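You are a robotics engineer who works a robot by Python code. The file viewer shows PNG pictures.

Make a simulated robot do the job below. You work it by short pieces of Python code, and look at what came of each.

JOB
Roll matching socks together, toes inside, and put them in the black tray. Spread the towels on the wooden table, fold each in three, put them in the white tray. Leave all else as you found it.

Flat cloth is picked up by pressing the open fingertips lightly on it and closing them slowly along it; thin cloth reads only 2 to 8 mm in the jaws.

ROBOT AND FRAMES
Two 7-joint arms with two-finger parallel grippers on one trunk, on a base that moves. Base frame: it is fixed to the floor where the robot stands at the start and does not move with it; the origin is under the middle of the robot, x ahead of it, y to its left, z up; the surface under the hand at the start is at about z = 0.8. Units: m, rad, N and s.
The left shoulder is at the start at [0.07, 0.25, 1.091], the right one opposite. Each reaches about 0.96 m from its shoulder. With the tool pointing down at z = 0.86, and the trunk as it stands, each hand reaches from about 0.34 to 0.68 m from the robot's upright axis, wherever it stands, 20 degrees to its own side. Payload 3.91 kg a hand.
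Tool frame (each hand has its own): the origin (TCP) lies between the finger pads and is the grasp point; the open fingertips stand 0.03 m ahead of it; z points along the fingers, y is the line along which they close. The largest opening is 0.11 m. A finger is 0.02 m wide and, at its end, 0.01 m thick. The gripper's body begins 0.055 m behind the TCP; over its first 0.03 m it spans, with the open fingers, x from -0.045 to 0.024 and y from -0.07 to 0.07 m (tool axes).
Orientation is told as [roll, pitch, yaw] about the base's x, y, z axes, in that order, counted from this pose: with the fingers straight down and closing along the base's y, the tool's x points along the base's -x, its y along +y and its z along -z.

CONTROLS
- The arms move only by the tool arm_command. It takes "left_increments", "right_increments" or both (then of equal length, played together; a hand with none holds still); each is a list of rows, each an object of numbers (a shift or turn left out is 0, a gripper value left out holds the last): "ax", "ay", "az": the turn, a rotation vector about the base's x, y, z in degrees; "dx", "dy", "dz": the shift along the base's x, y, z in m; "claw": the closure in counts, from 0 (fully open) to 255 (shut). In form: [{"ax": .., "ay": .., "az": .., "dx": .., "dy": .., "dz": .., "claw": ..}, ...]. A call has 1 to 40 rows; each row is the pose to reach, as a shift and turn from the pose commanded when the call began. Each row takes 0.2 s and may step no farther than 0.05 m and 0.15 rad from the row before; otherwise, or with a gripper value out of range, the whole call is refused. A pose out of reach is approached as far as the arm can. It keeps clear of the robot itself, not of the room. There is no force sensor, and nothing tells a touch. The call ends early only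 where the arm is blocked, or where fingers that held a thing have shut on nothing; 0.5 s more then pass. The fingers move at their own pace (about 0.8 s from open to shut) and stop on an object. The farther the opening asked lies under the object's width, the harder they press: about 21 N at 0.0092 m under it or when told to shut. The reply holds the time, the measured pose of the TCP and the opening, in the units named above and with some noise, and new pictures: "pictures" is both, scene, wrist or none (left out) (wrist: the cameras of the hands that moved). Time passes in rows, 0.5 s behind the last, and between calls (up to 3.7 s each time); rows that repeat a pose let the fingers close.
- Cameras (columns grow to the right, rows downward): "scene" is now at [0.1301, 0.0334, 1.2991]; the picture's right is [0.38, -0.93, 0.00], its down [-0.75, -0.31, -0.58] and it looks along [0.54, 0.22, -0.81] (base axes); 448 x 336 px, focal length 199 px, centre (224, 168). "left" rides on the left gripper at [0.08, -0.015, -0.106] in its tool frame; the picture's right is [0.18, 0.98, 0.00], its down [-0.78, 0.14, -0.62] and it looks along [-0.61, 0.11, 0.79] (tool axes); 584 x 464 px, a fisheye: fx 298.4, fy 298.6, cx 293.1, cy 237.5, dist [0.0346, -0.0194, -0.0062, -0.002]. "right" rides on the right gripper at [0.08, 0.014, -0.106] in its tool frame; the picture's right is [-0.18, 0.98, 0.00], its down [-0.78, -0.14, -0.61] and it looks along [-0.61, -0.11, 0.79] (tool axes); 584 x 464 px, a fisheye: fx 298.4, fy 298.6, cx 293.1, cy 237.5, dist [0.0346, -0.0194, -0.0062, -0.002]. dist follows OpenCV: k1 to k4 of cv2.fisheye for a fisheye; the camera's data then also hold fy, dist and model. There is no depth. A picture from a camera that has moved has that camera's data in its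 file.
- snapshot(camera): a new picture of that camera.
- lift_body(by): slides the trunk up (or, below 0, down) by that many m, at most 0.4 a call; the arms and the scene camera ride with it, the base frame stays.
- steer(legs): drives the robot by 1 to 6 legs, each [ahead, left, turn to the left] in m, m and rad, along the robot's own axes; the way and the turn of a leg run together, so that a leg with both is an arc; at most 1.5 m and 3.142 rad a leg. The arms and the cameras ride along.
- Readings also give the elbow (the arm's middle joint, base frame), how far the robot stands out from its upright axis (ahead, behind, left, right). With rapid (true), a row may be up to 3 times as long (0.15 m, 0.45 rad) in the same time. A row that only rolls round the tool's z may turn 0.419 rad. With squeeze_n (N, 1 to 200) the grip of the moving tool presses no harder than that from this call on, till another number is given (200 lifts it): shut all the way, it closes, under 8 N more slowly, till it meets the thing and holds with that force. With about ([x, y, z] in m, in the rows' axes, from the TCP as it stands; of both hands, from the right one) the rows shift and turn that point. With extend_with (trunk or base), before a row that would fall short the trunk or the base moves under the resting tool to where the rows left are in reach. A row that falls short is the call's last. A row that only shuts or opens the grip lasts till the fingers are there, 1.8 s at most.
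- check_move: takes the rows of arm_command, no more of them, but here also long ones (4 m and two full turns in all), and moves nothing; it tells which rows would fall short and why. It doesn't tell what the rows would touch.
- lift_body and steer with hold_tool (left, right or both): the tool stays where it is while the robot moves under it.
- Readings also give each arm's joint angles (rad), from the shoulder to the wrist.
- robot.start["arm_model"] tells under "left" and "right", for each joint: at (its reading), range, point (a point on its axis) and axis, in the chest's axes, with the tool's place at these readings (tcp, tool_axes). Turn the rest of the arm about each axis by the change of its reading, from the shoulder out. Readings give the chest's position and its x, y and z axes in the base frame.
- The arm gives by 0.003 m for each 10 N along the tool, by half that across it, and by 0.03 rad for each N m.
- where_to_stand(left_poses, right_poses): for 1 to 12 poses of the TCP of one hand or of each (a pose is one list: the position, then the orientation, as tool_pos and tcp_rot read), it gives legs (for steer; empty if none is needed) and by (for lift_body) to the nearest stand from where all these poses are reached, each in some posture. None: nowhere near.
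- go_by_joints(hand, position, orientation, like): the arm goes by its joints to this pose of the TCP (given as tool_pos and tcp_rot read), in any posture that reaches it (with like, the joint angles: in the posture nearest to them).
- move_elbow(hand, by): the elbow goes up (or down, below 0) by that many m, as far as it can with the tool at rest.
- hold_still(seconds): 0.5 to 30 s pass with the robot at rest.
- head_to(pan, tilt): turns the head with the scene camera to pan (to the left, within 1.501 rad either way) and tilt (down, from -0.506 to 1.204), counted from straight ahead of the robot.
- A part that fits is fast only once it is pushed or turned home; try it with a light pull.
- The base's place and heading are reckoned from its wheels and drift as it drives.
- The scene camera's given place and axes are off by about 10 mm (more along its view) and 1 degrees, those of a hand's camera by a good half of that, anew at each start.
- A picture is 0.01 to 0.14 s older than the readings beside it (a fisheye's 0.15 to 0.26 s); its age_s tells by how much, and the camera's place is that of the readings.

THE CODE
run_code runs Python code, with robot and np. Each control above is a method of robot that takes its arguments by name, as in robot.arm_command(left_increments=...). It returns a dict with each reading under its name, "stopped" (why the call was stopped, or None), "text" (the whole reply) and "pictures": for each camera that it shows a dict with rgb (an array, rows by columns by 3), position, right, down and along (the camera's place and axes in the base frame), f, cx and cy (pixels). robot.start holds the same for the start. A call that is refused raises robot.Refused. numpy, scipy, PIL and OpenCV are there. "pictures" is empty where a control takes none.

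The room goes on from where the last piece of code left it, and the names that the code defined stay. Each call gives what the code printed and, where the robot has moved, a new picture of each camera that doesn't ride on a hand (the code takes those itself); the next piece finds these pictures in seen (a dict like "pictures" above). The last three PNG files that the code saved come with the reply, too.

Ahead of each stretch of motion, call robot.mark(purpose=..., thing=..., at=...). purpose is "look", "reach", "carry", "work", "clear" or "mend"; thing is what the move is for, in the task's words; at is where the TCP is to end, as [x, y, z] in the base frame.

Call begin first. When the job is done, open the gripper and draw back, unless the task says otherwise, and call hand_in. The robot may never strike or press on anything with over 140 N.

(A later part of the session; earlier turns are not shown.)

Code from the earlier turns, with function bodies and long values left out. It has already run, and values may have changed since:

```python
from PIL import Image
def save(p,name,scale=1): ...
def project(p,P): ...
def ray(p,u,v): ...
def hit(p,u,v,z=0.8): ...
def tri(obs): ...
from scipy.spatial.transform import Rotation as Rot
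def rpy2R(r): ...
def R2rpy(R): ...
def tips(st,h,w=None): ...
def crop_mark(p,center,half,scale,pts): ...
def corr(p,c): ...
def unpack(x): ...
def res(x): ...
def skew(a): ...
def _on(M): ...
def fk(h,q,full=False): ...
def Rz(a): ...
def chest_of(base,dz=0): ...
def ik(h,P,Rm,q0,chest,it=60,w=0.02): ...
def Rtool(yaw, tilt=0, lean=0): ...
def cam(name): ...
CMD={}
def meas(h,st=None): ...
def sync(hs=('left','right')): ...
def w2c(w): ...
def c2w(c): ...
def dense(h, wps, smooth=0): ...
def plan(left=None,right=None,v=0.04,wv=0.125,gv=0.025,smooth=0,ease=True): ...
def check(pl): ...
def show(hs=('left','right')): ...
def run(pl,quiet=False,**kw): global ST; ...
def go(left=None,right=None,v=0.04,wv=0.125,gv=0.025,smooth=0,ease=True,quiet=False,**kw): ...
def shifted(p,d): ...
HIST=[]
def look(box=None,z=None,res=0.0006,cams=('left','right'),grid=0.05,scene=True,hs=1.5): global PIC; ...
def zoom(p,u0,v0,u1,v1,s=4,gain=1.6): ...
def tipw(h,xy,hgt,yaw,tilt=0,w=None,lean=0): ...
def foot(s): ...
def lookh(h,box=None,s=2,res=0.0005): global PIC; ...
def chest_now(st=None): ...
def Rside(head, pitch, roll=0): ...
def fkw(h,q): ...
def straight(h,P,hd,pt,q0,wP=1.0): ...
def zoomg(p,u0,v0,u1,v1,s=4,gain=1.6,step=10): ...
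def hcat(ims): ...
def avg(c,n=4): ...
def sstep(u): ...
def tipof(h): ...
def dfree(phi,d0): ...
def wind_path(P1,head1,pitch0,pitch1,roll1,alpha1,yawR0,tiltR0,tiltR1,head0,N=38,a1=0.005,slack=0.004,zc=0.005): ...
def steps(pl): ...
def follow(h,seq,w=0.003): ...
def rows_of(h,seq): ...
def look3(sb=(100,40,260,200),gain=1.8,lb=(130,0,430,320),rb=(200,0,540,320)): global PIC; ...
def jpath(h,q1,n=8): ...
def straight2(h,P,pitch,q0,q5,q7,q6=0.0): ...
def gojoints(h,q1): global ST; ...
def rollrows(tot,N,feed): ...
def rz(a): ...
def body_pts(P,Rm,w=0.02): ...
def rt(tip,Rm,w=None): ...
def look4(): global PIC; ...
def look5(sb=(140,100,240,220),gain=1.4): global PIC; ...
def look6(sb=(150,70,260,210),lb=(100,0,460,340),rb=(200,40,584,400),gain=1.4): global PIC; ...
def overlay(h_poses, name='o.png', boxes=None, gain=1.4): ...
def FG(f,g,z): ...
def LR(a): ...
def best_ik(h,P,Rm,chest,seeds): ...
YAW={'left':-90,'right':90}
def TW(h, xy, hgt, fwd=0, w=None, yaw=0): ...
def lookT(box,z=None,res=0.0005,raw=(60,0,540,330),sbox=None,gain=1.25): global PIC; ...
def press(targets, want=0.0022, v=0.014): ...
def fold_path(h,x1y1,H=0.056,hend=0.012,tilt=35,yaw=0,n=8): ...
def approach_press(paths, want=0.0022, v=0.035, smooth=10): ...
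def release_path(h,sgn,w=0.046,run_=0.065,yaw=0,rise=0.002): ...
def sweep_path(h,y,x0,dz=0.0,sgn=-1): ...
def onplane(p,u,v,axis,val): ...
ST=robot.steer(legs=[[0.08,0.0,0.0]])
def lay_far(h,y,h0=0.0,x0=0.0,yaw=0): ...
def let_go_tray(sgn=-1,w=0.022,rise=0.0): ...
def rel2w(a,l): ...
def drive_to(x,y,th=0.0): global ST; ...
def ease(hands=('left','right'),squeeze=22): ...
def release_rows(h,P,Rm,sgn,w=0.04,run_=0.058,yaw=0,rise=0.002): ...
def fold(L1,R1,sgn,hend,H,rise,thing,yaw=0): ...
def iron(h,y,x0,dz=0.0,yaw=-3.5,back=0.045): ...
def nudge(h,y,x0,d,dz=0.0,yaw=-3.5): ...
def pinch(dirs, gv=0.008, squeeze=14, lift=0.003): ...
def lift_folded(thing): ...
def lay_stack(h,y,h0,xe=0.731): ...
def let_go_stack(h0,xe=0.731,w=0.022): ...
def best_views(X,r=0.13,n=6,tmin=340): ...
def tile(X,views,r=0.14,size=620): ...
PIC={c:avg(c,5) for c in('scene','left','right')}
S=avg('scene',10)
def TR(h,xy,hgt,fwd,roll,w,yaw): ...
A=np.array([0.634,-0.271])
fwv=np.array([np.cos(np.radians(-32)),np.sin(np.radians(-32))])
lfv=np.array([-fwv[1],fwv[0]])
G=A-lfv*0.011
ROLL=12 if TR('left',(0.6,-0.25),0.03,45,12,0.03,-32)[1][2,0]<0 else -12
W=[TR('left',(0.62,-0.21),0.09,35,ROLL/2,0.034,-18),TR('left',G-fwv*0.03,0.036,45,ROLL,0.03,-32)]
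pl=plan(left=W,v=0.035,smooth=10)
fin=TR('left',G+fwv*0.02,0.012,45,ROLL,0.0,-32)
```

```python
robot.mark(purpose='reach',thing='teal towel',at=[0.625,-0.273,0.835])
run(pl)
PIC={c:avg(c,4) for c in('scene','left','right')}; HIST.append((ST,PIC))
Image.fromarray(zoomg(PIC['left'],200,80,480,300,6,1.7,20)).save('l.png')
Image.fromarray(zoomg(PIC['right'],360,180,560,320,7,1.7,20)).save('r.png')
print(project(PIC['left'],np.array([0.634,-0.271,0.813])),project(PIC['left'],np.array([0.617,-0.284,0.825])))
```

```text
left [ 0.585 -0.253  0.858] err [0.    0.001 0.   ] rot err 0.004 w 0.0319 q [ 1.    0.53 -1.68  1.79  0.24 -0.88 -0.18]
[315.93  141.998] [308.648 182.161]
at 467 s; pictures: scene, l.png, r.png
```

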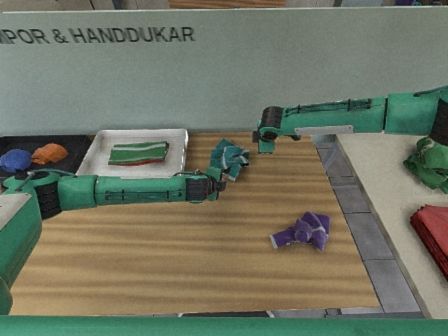

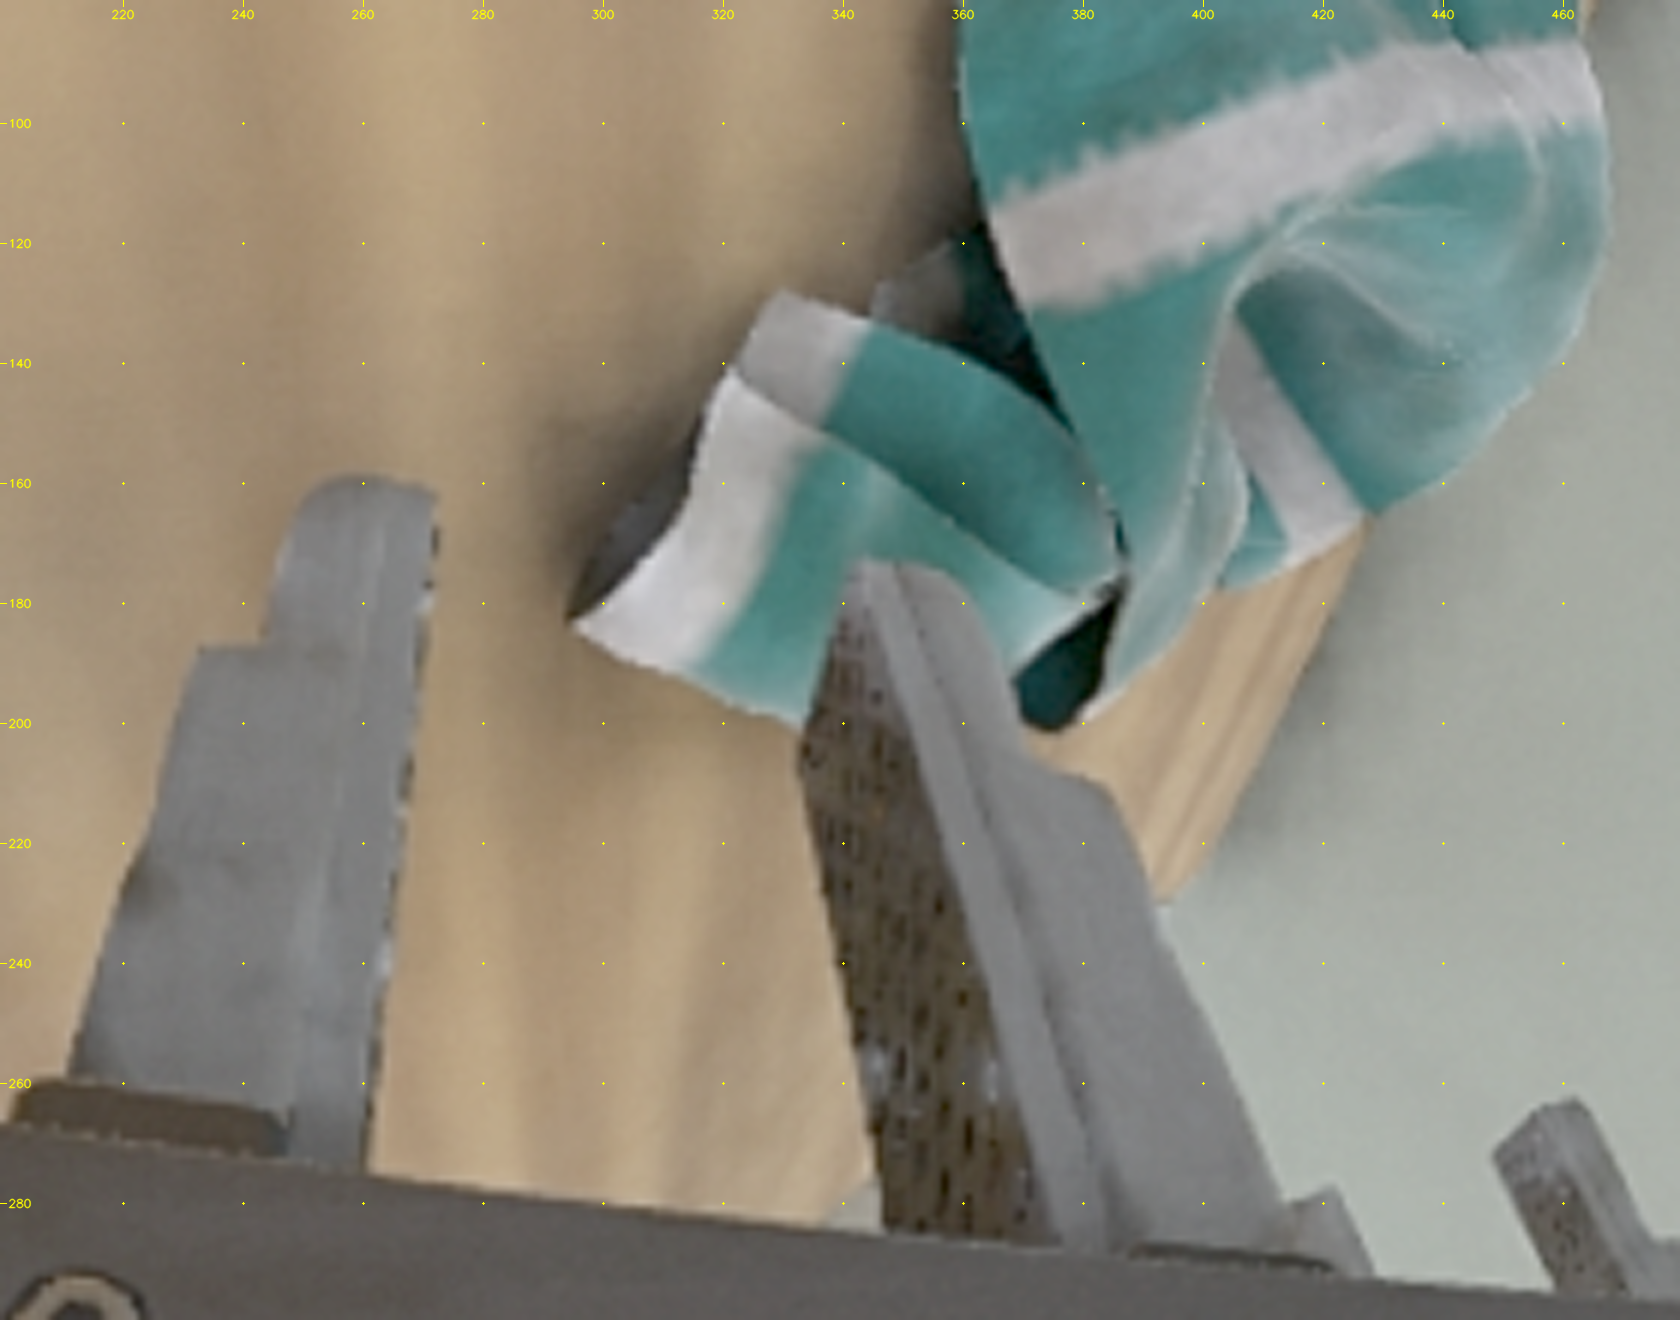

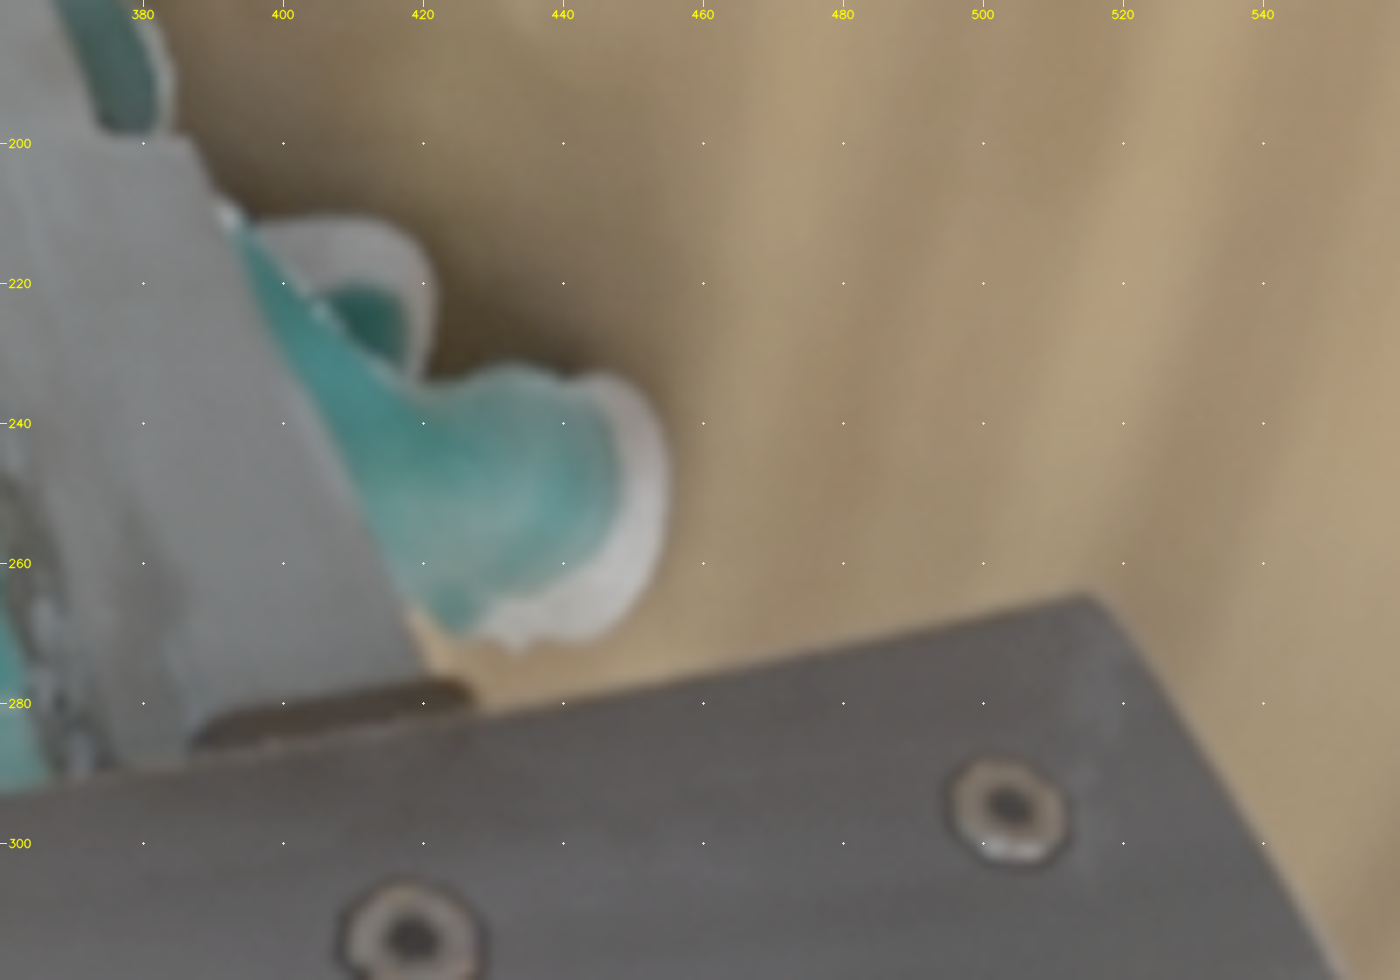

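```python
L0=HIST[-2][1]['left']; L1=PIC['left']; R1=PIC['right']
for n,o in (('A',[(L0,169,228.5),(L1,321,142)]),('A3',[(L0,169,228.5),(L1,321,142),(R1,433,272.5)]),('Ain',[(L0,177.5,240.5),(L1,336.5,151.5)]),('B',[(L0,192,225),(L1,330,128)]),('Bin',[(L0,204,233),(L1,345,133.5)]),('hem',[(L0,154,250),(L1,313,166)])):
    X,e=tri(o); print(n,X.round(4),np.round(e,4))
# hem curve: pair rays of L1 with the outline in L0 and R1
for uv in ((317,152),(314,163),(305,175),(295,183)):
    print(uv)
    for z in(0.815,0.822,0.829,0.836,0.843):
        X=hit(L1,*uv,z); print('  ',X.round(3),project(L0,X).round(0),project(R1,X).round(0))
P,Rm=CMD['left']; w=ST['left_gripper_width']
for sy in(-1,1):
    print([project(L1,P+Rm@np.array([x,sy*w/2,0.03])).round(1).tolist() for x in(-0.01,0.01)])
```

```text
A [ 0.634 -0.268  0.817] [0. 0.]
A3 [ 0.631 -0.269  0.816] [0.003 0.003 0.006]
Ain [ 0.64  -0.276  0.824] [0.001 0.001]
B [ 0.656 -0.278  0.804] [0. 0.]
Bin [ 0.666 -0.285  0.809] [0. 0.]
hem [ 0.62  -0.278  0.826] [0.004 0.004]
(317, 152)
   [ 0.633 -0.277  0.815] [169. 235.] [425. 267.]
   [ 0.626 -0.268  0.822] [160. 233.] [431. 280.]
   [ 0.619 -0.258  0.829] [151. 230.] [436. 293.]
   [ 0.612 -0.249  0.836] [140. 227.] [441. 306.]
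   [ 0.604 -0.239  0.843] [129. 223.] [446. 318.]
(314, 163)
   [ 0.631 -0.285  0.815] [167. 243.] [428. 261.]
   [ 0.624 -0.275  0.822] [159. 240.] [434. 275.]
   [ 0.617 -0.265  0.829] [149. 237.] [439. 288.]
   [ 0.61  -0.255  0.836] [139. 233.] [444. 302.]
   [ 0.603 -0.245  0.843] [128. 229.] [449. 315.]
(305, 175)
   [ 0.623 -0.291  0.815] [160. 249.] [437. 258.]
   [ 0.617 -0.28   0.822] [152. 246.] [442. 272.]
   [ 0.61  -0.27   0.829] [143. 242.] [446. 286.]
   [ 0.604 -0.259  0.836] [133. 239.] [451. 300.]
   [ 0.597 -0.248  0.843] [122. 235.] [455. 313.]
(295, 183)
   [ 0.615 -0.292  0.815] [151. 251.] [446. 258.]
   [ 0.609 -0.281  0.822] [143. 248.] [450. 272.]
   [ 0.603 -0.271  0.829] [134. 244.] [454. 286.]
   [ 0.597 -0.26   0.836] [125. 241.] [458. 300.]
   [ 0.592 -0.249  0.843] [115. 237.] [461. 314.]
[[269.1, 196.8], [274.6, 160.7]]
[[330.5, 205.9], [340.1, 171.3]]
at 467 s; pictures: none, as the robot has not moved
```

```python
def SC(h,Q,hq,fwd,roll,w,yaw):
    # Q: inner tip edge of the lower finger
    P,Rm,_=TR(h,Q,hq,fwd,roll,w,yaw); yv=Rm[:,1]*np.sign(Rm[2,1]); return (P+yv*w/2,Rm,w)
yaw=-42; fwv=np.array([np.cos(np.radians(yaw)),np.sin(np.radians(yaw))]); lfv=np.array([-fwv[1],fwv[0]])
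E=np.array([0.634,-0.268])-lfv*0.011
print([hit(L1,*uv,0.803).round(3) for uv in((296,178),(304,165),(314,155),(330,128))],E+fwv*0.011)
W=[SC('left',E-fwv*0.016,0.0105,46,-4,0.04,yaw),SC('left',E+fwv*0.011,0.0088,46,-4,0.04,yaw)]
pl=plan(left=W,v=0.012,wv=0.08,smooth=4); print(check(pl)[:100],len(pl['left']))
run(pl)
PIC={c:avg(c,3) for c in('left','right')}
Image.fromarray(zoomg(PIC['left'],200,80,480,300,6,1.7,20)).save('l.png')
```

```text
[array([ 0.626, -0.306,  0.803]), array([ 0.634, -0.298,  0.803]), array([ 0.643, -0.295,  0.803]), array([ 0.657, -0.279,  0.803])] [ 0.635 -0.284]
every row is in reach 7
left [ 0.631 -0.277  0.845] err [0.001 0.001 0.   ] rot err 0.003 w 0.0391 q [ 1.12  0.45 -1.79  1.59  0.37 -0.6  -0.44]
at 469 s; pictures: scene, l.png
```

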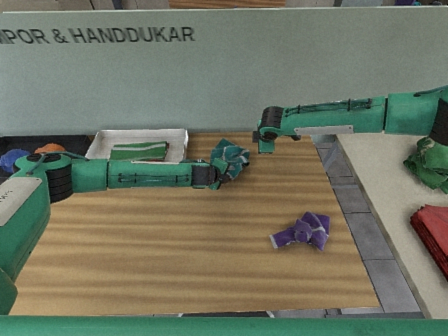

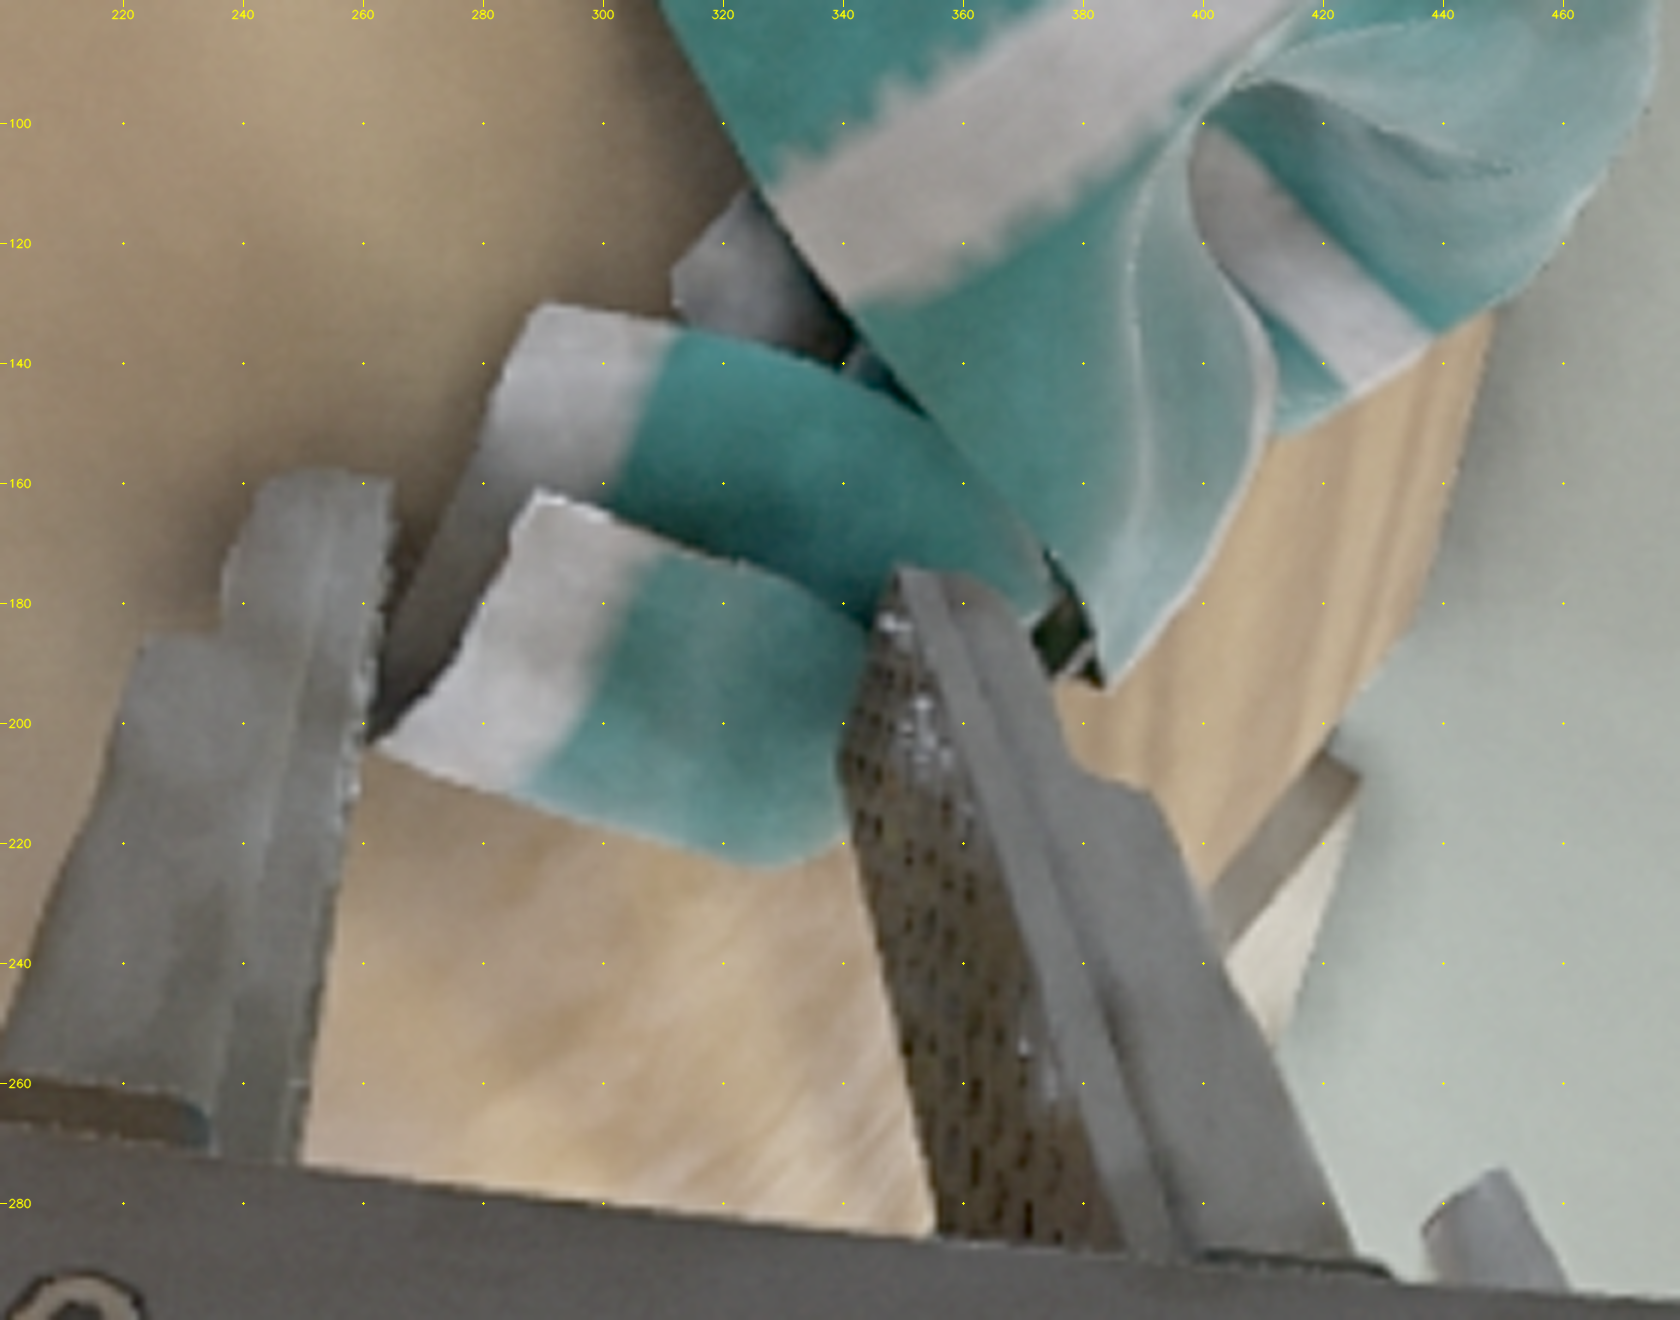

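```python
L2=PIC['left']; P,Rm=meas('left')
for n,o in (('A',[(L0,169,228.5),(L1,321,142),(L2,289,161)]),('A12',[(L1,321,142),(L2,289,161)]),('A02',[(L0,169,228.5),(L2,289,161)]),('Ain',[(L0,177.5,240.5),(L1,336.5,151.5),(L2,309,168)]),('B',[(L0,192,225),(L1,330,128),(L2,290,130)]),('tip',[(L1,295,183.5),(L2,262,203.5)]),('hem',[(L1,314,163),(L2,277,187)])):
    X,e=tri(o); print(n,X.round(4),np.round(e,4),'tool',(Rm.T@(X-P)).round(4))
print(Rm.round(2))
```

```text
A [ 0.637 -0.267  0.821] [0.004 0.005 0.008] tool [ 0.013 -0.017  0.015]
A12 [ 0.655 -0.296  0.8  ] [0.004 0.004] tool [ 0.003 -0.011  0.053]
A02 [ 0.635 -0.248  0.842] [0.002 0.002] tool [ 0.025 -0.011 -0.01 ]
Ain [ 0.643 -0.275  0.827] [0.003 0.004 0.007] tool [ 0.01  -0.007  0.018]
B [ 0.658 -0.277  0.805] [0.002 0.002 0.004] tool [ 0.019 -0.013  0.042]
tip [ 0.63  -0.319  0.796] [0.001 0.001] tool [-0.031 -0.018  0.054]
hem [ 0.64  -0.298  0.807] [0.001 0.001] tool [-0.009 -0.013  0.041]
[[ 0.63  0.56  0.54]
 [ 0.78 -0.41 -0.48]
 [-0.05  0.72 -0.7 ]]
at 469 s; pictures: none, as the robot has not moved
```

```python
R2=avg('right',5)
Image.fromarray(hcat([zoomg(R1,370,190,490,300,8,1.8,10),zoomg(R2,370,190,490,300,8,1.8,10)])).save('r.png')
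for uv in((289,161),(277,187),(262,203.5),(309,168)):
  for z in(0.806,0.812,0.818,0.824):
    X=hit(L2,*uv,z); print(uv,X.round(3),(Rm.T@(X-P)).round(4),project(R2,X).round(0))
w=ST['left_gripper_width']
for sy in(-1,1):
    print([project(R2,P+Rm@np.array([x,sy*w/2,0.03])).round(1).tolist() for x in(-0.01,0.01)])
```

```text
(289, 161) [ 0.654 -0.294  0.806] [ 0.003 -0.008  0.048] [406. 245.]
(289, 161) [ 0.651 -0.286  0.812] [ 0.007 -0.009  0.038] [408. 256.]
(289, 161) [ 0.648 -0.278  0.818] [ 0.011 -0.009  0.028] [410. 267.]
(289, 161) [ 0.645 -0.27   0.824] [ 0.015 -0.01   0.019] [411. 277.]
(277, 187) [ 0.64  -0.302  0.806] [-0.012 -0.012  0.044] [421. 240.]
(277, 187) [ 0.638 -0.294  0.812] [-0.007 -0.013  0.035] [421. 251.]
(277, 187) [ 0.636 -0.285  0.818] [-0.002 -0.013  0.026] [422. 263.]
(277, 187) [ 0.634 -0.276  0.824] [ 0.003 -0.013  0.016] [423. 274.]
(262, 203.5) [ 0.628 -0.302  0.806] [-0.02  -0.019  0.038] [433. 241.]
(262, 203.5) [ 0.627 -0.294  0.812] [-0.014 -0.019  0.029] [434. 253.]
(262, 203.5) [ 0.626 -0.285  0.818] [-0.009 -0.019  0.02 ] [433. 264.]
(262, 203.5) [ 0.624 -0.277  0.824] [-0.003 -0.019  0.011] [433. 275.]
(309, 168) [ 0.664 -0.313  0.806] [-0.005  0.005  0.062] [396. 228.]
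(309, 168) [ 0.66  -0.304  0.812] [-0.001  0.004  0.051] [399. 240.]
(309, 168) [ 0.657 -0.294  0.818] [0.004 0.002 0.041] [402. 253.]
(309, 168) [ 0.653 -0.285  0.824] [0.009 0.001 0.03 ] [404. 265.]
[[430.4, 253.5], [416.2, 263.2]]
[[404.6, 258.4], [390.0, 268.7]]
at 469 s; pictures: r.png
```

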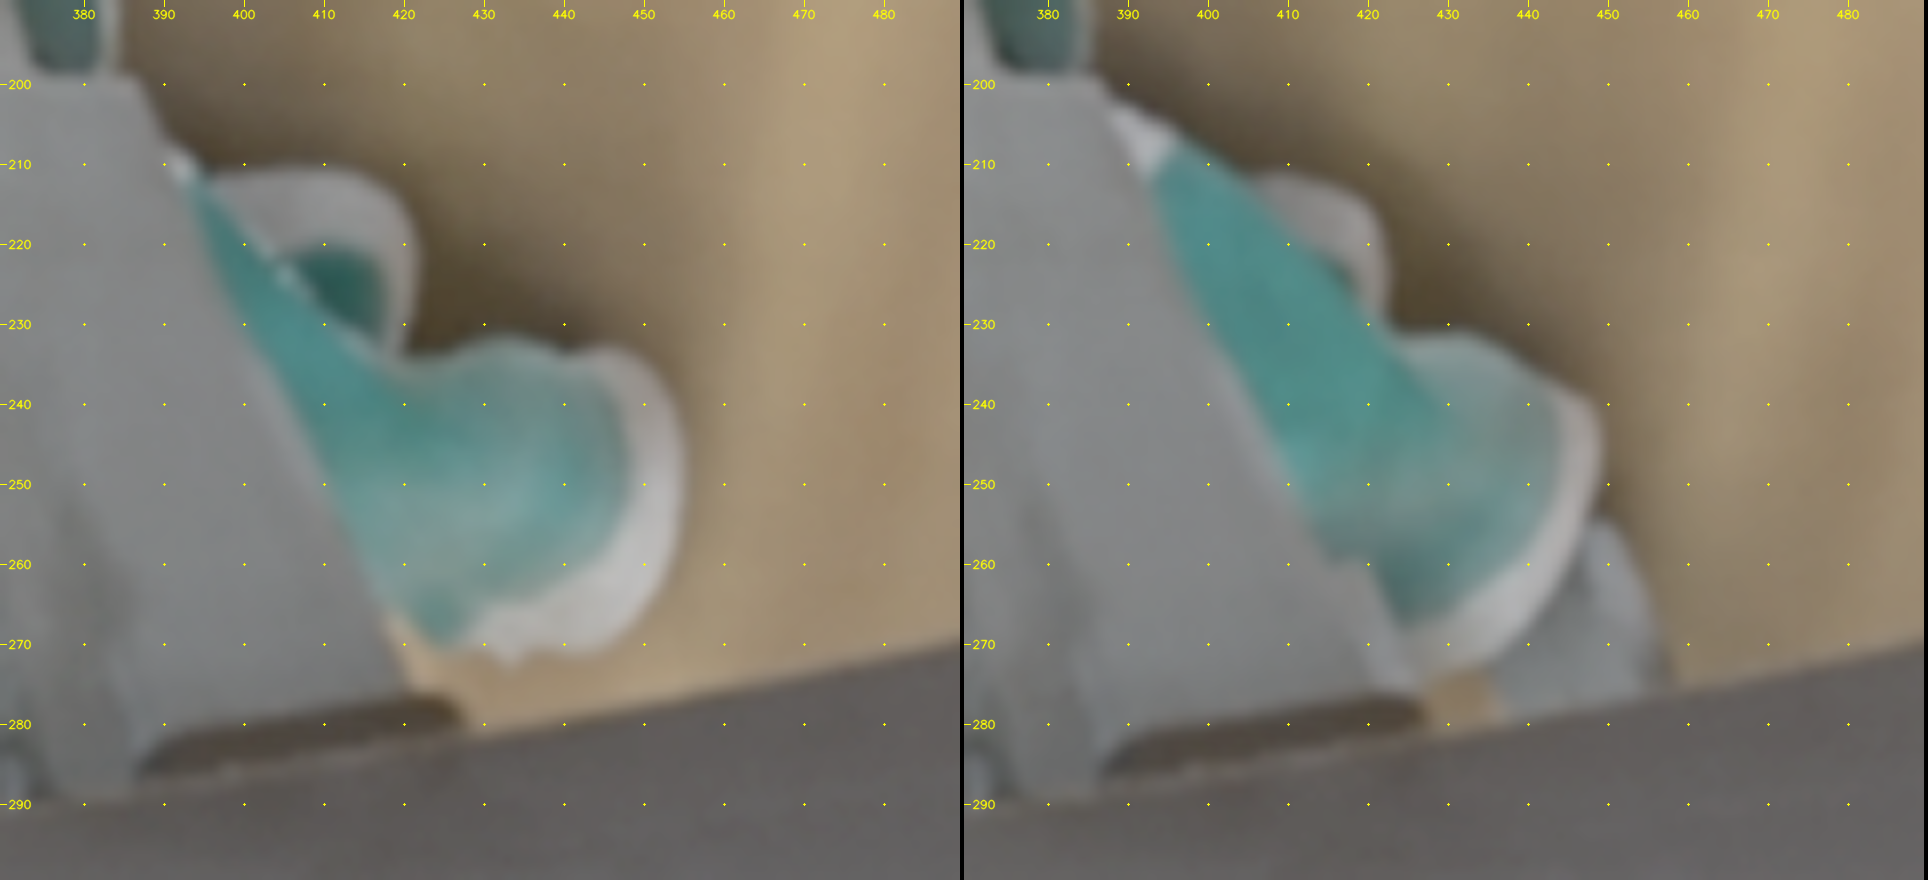

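```python
Q=E+fwv*0.011
seq=[SC('left',Q+fwv*a+lfv*l,hq,46,-4,w,yaw) for a,l,hq,w in((0.001,0.001,0.0088,0.031),(0.002,0.002,0.009,0.022),(0.003,0.002,0.0095,0.013),(0.003,0.002,0.0105,0.005),(0.003,0.002,0.012,0.0),(0.002,0.002,0.015,0.0))]
run({'left':seq},squeeze_n=14)
PIC={c:avg(c,3) for c in('left','right')}
Image.fromarray(hcat([zoomg(PIC['left'],220,100,420,300,5,1.7,20),zoomg(PIC['right'],370,180,495,305,8,1.8,10)])).save('l.png')
```

```text
left [ 0.622 -0.268  0.837] err [0.    0.001 0.001] rot err 0.004 w 0.0017 q [ 1.09  0.48 -1.79  1.61  0.35 -0.6  -0.43]
at 470 s; pictures: scene
```

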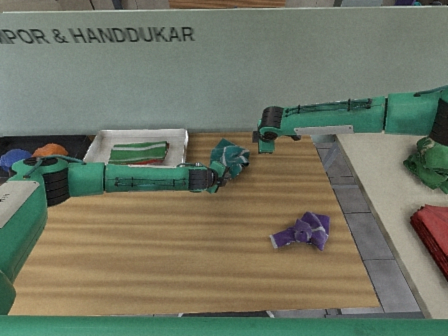

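```python
PIC={c:avg(c,3) for c in('left','right')}
Image.fromarray(hcat([zoomg(PIC['left'],220,100,420,300,5,1.7,20),zoomg(PIC['right'],370,180,495,305,7,1.8,10)])).save('l2.png')
```

```text
at 470 s; pictures: l2.png
```

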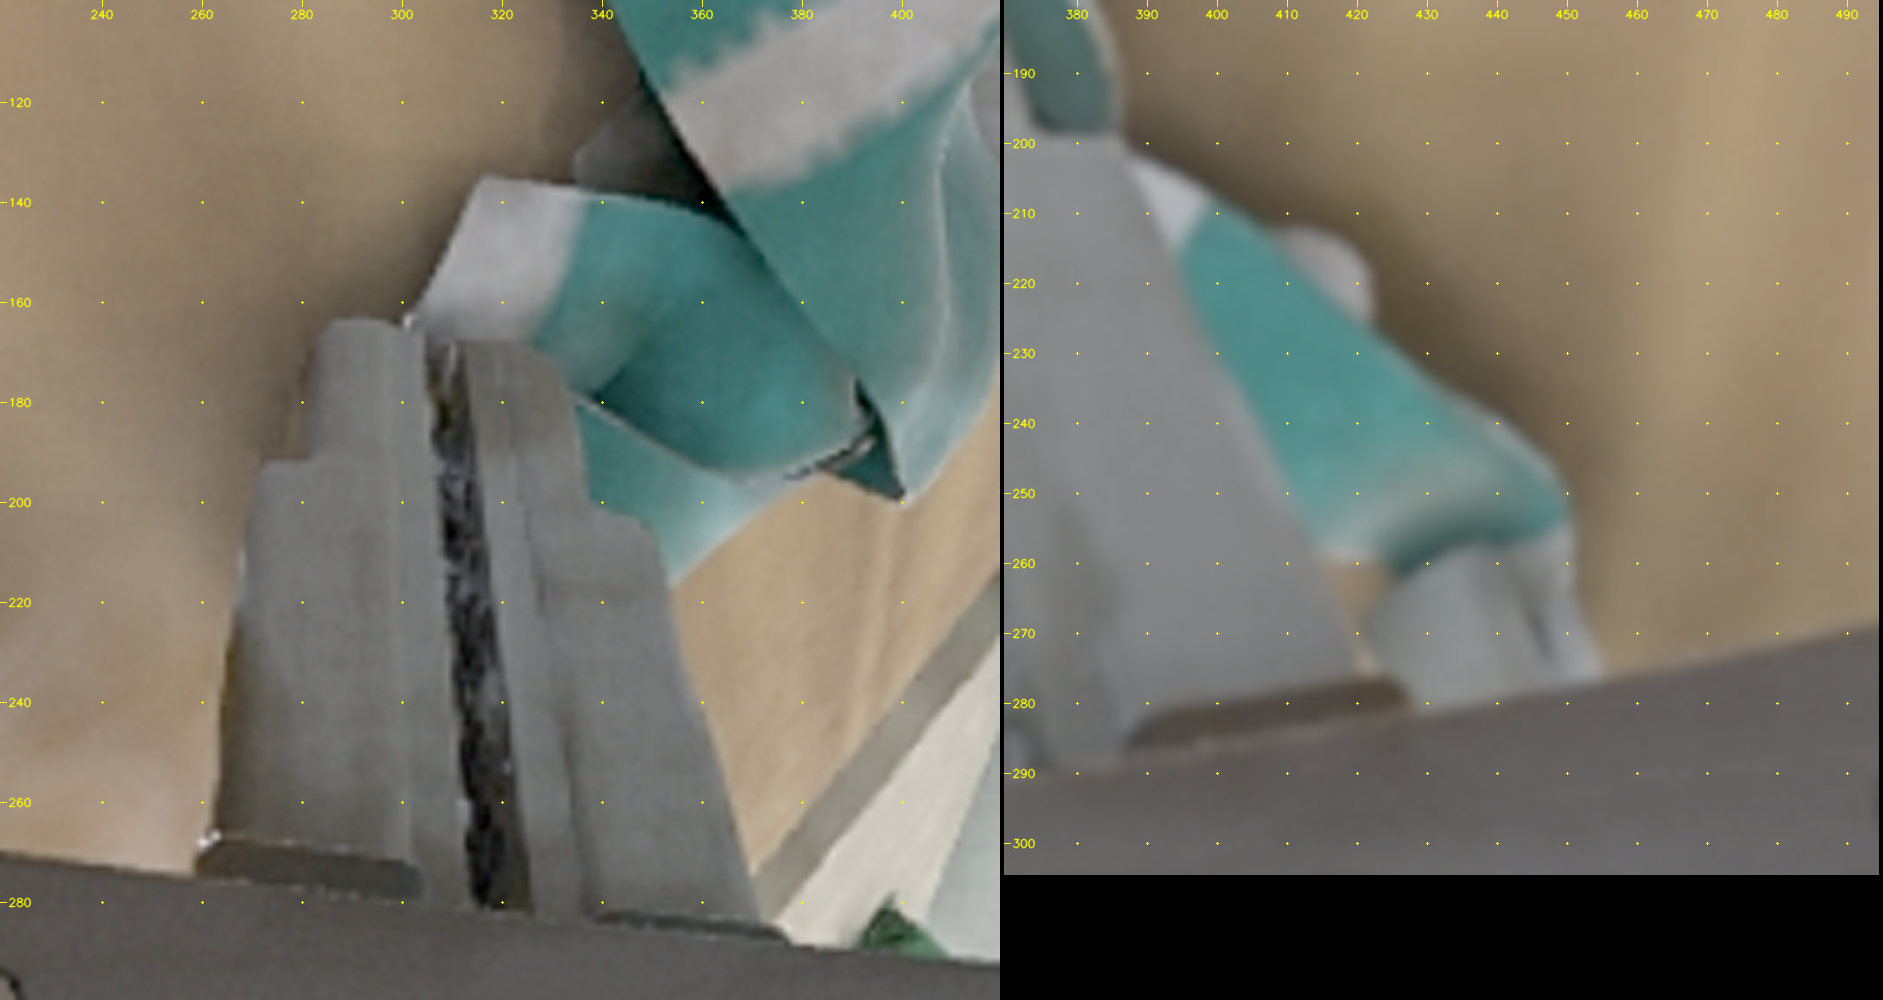

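```python
def TL(h,xy,hgt,fwd=0,lean=0,w=None,yaw=0):
    # as TW, with the fingers leaning toward the other hand by lean
    return tipw(h,xy,hgt,YAW[h]+yaw,fwd if h=='left' else -fwd,w,lean)
Wl=[TW('left',(0.605,-0.255),0.07,42,0.0,-36),TW('left',(0.57,-0.225),0.22,32,0.0,-18),TW('left',(0.54,-0.20),0.42,22,0.0,0)]
Wr=[TL('right',(0.66,-0.43),0.15,20,12,0.04),TL('right',(0.60,-0.43),0.20,14,28,0.04),TL('right',(0.55,-0.41),0.22,10,42,0.04)]
pl=plan(left=Wl,right=Wr,v=0.03,smooth=10); t=check(pl); print(t[:400],len(pl['left']))
if 'every row is in reach' in t:
    robot.mark(purpose='work',thing='teal towel',at=[0.53,-0.2,1.248])
    run(pl)
    PIC={c:avg(c,3) for c in('scene','left','right')}; HIST.append((ST,PIC))
    Image.fromarray(hcat([zoomg(PIC['scene'],130,60,310,260,5,1.4,10),zoomg(PIC['right'],60,0,520,340,2,1.4,20)])).save('l.png')
    Image.fromarray(zoomg(PIC['left'],60,0,520,340,3,1.4,20)).save('r.png')
```

```text
every row is in reach 16
left [ 0.529 -0.199  1.249] err [0.    0.001 0.   ] rot err 0.004 w 0.0019 q [ 1.76  0.54 -1.4   2.05  1.45 -1.72 -0.07]
right [ 0.546 -0.43   1.041] err [ 0. -0. -0.] rot err 0.001 w 0.0397 q [ 1.48  1.   -1.76  1.98  1.84 -0.68 -0.89]
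at 478 s; pictures: scene, l.png, r.png
```

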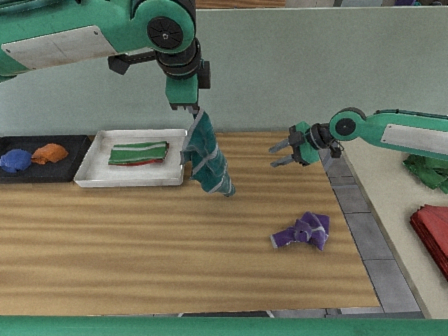

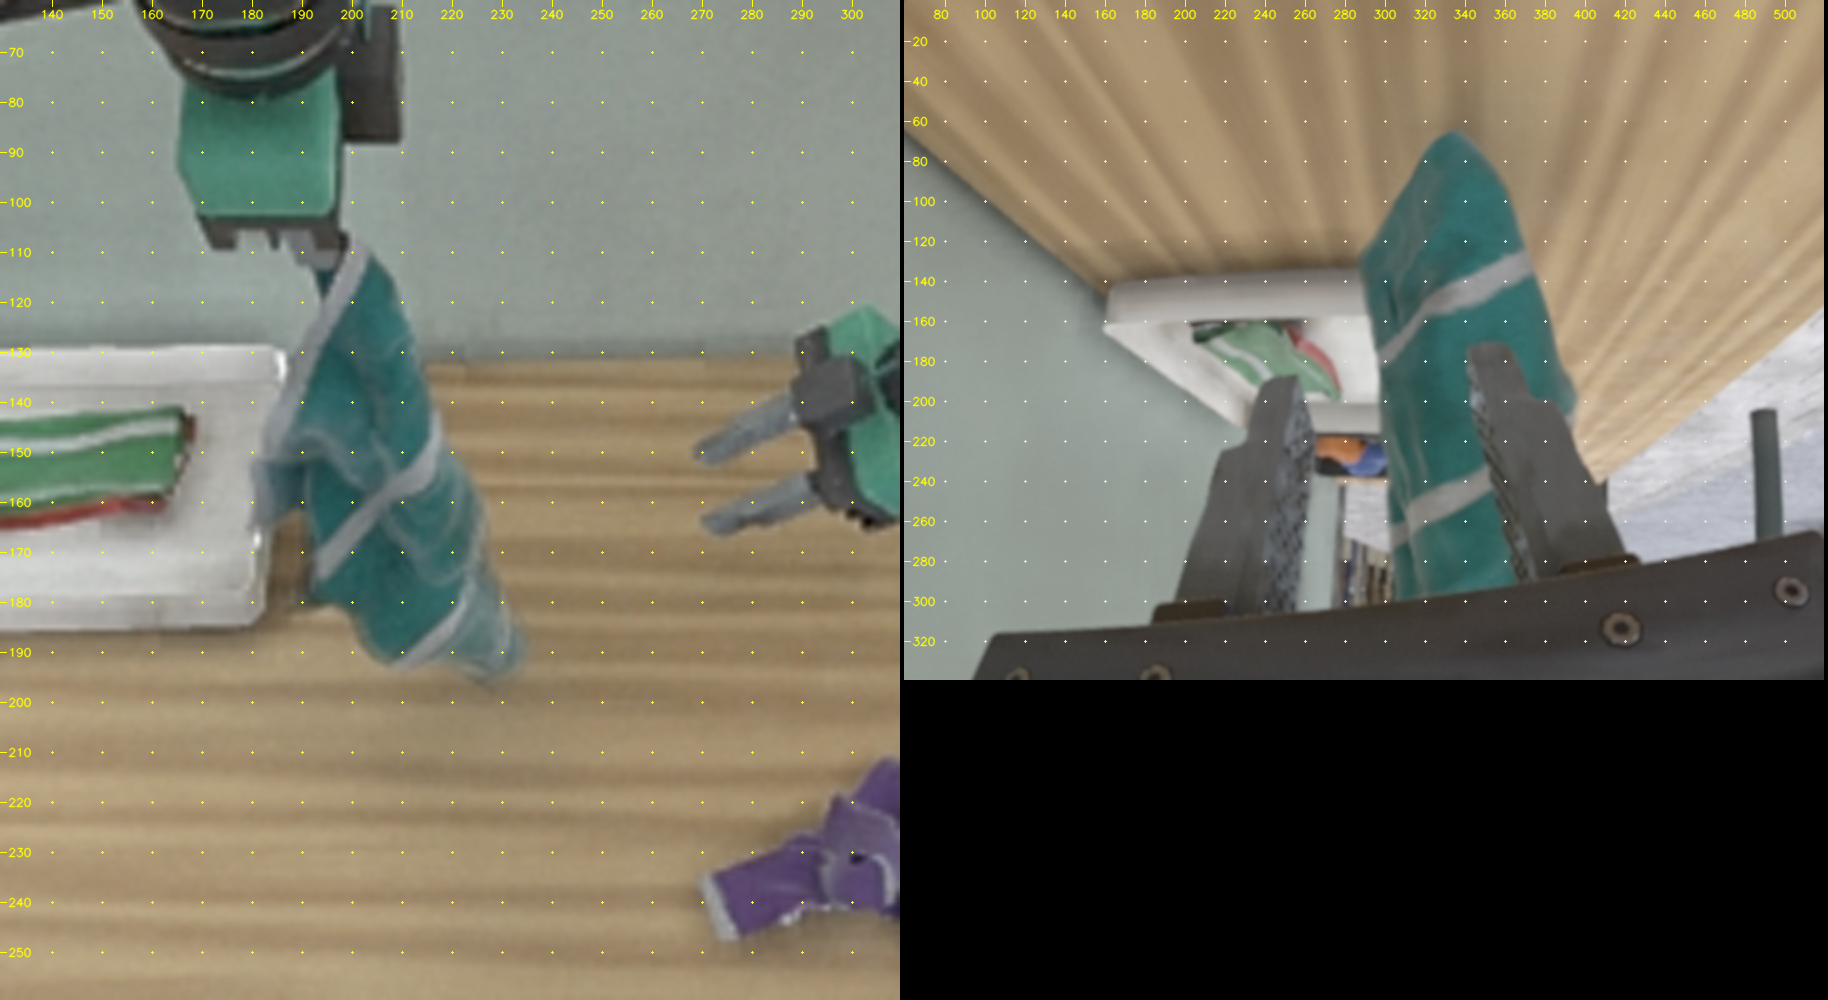

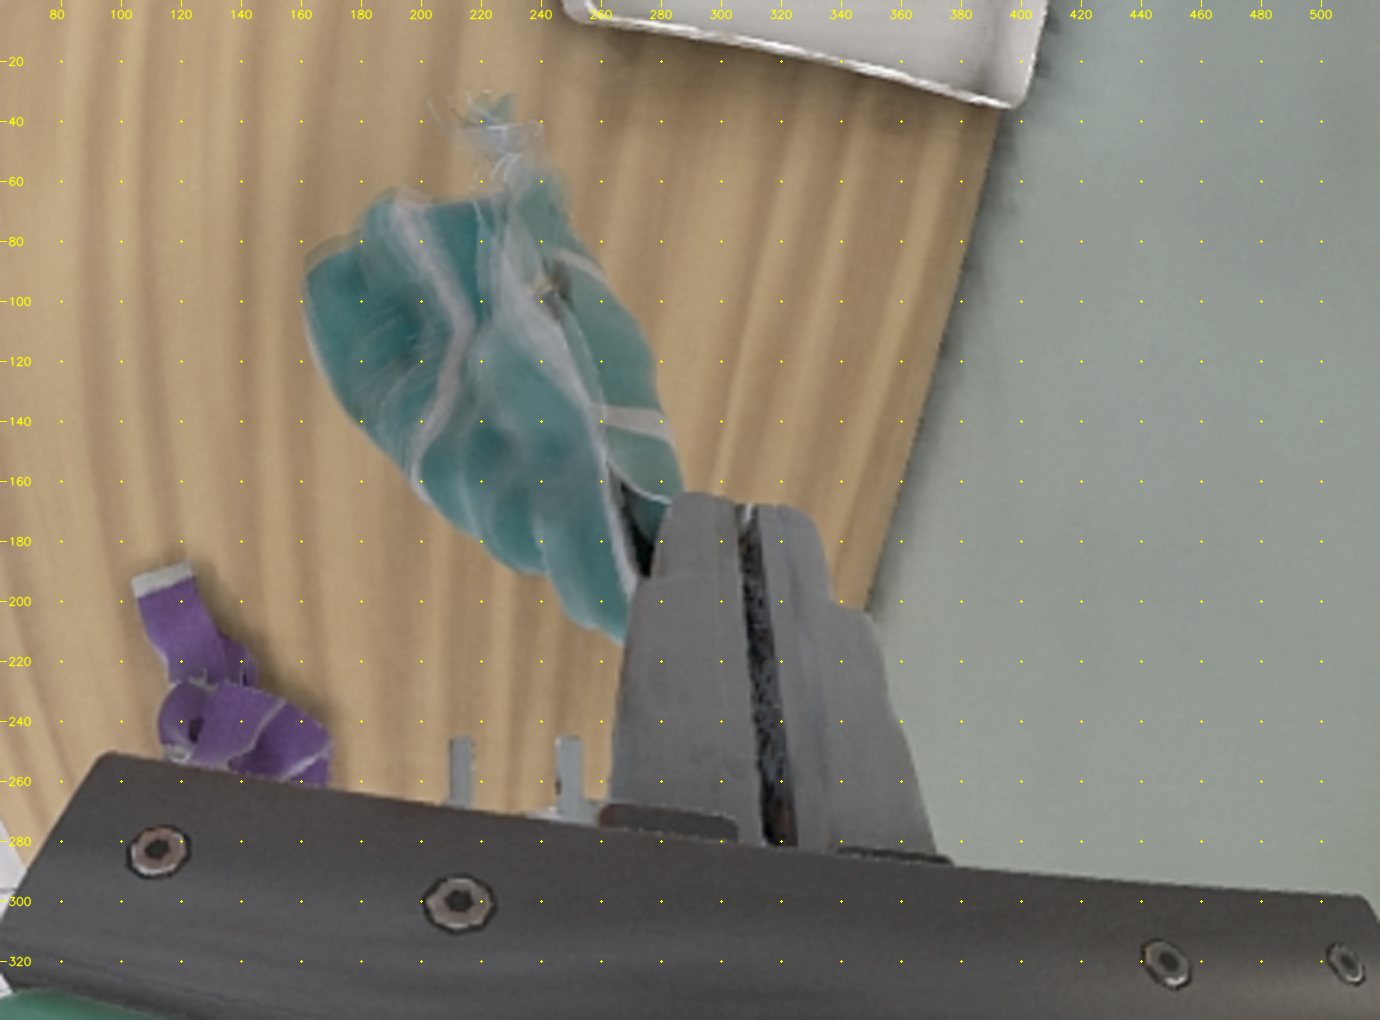

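```python
PIC={c:avg(c,4) for c in('scene','left','right')}; HIST.append((ST,PIC))
Image.fromarray(hcat([zoomg(PIC['scene'],160,90,250,210,9,1.6,10),zoomg(PIC['left'],140,10,340,230,5,1.5,20)])).save('l.png')
Image.fromarray(zoomg(PIC['right'],220,30,460,320,4,1.5,20)).save('r.png')
```

```text
at 478 s; pictures: l.png, r.png
```

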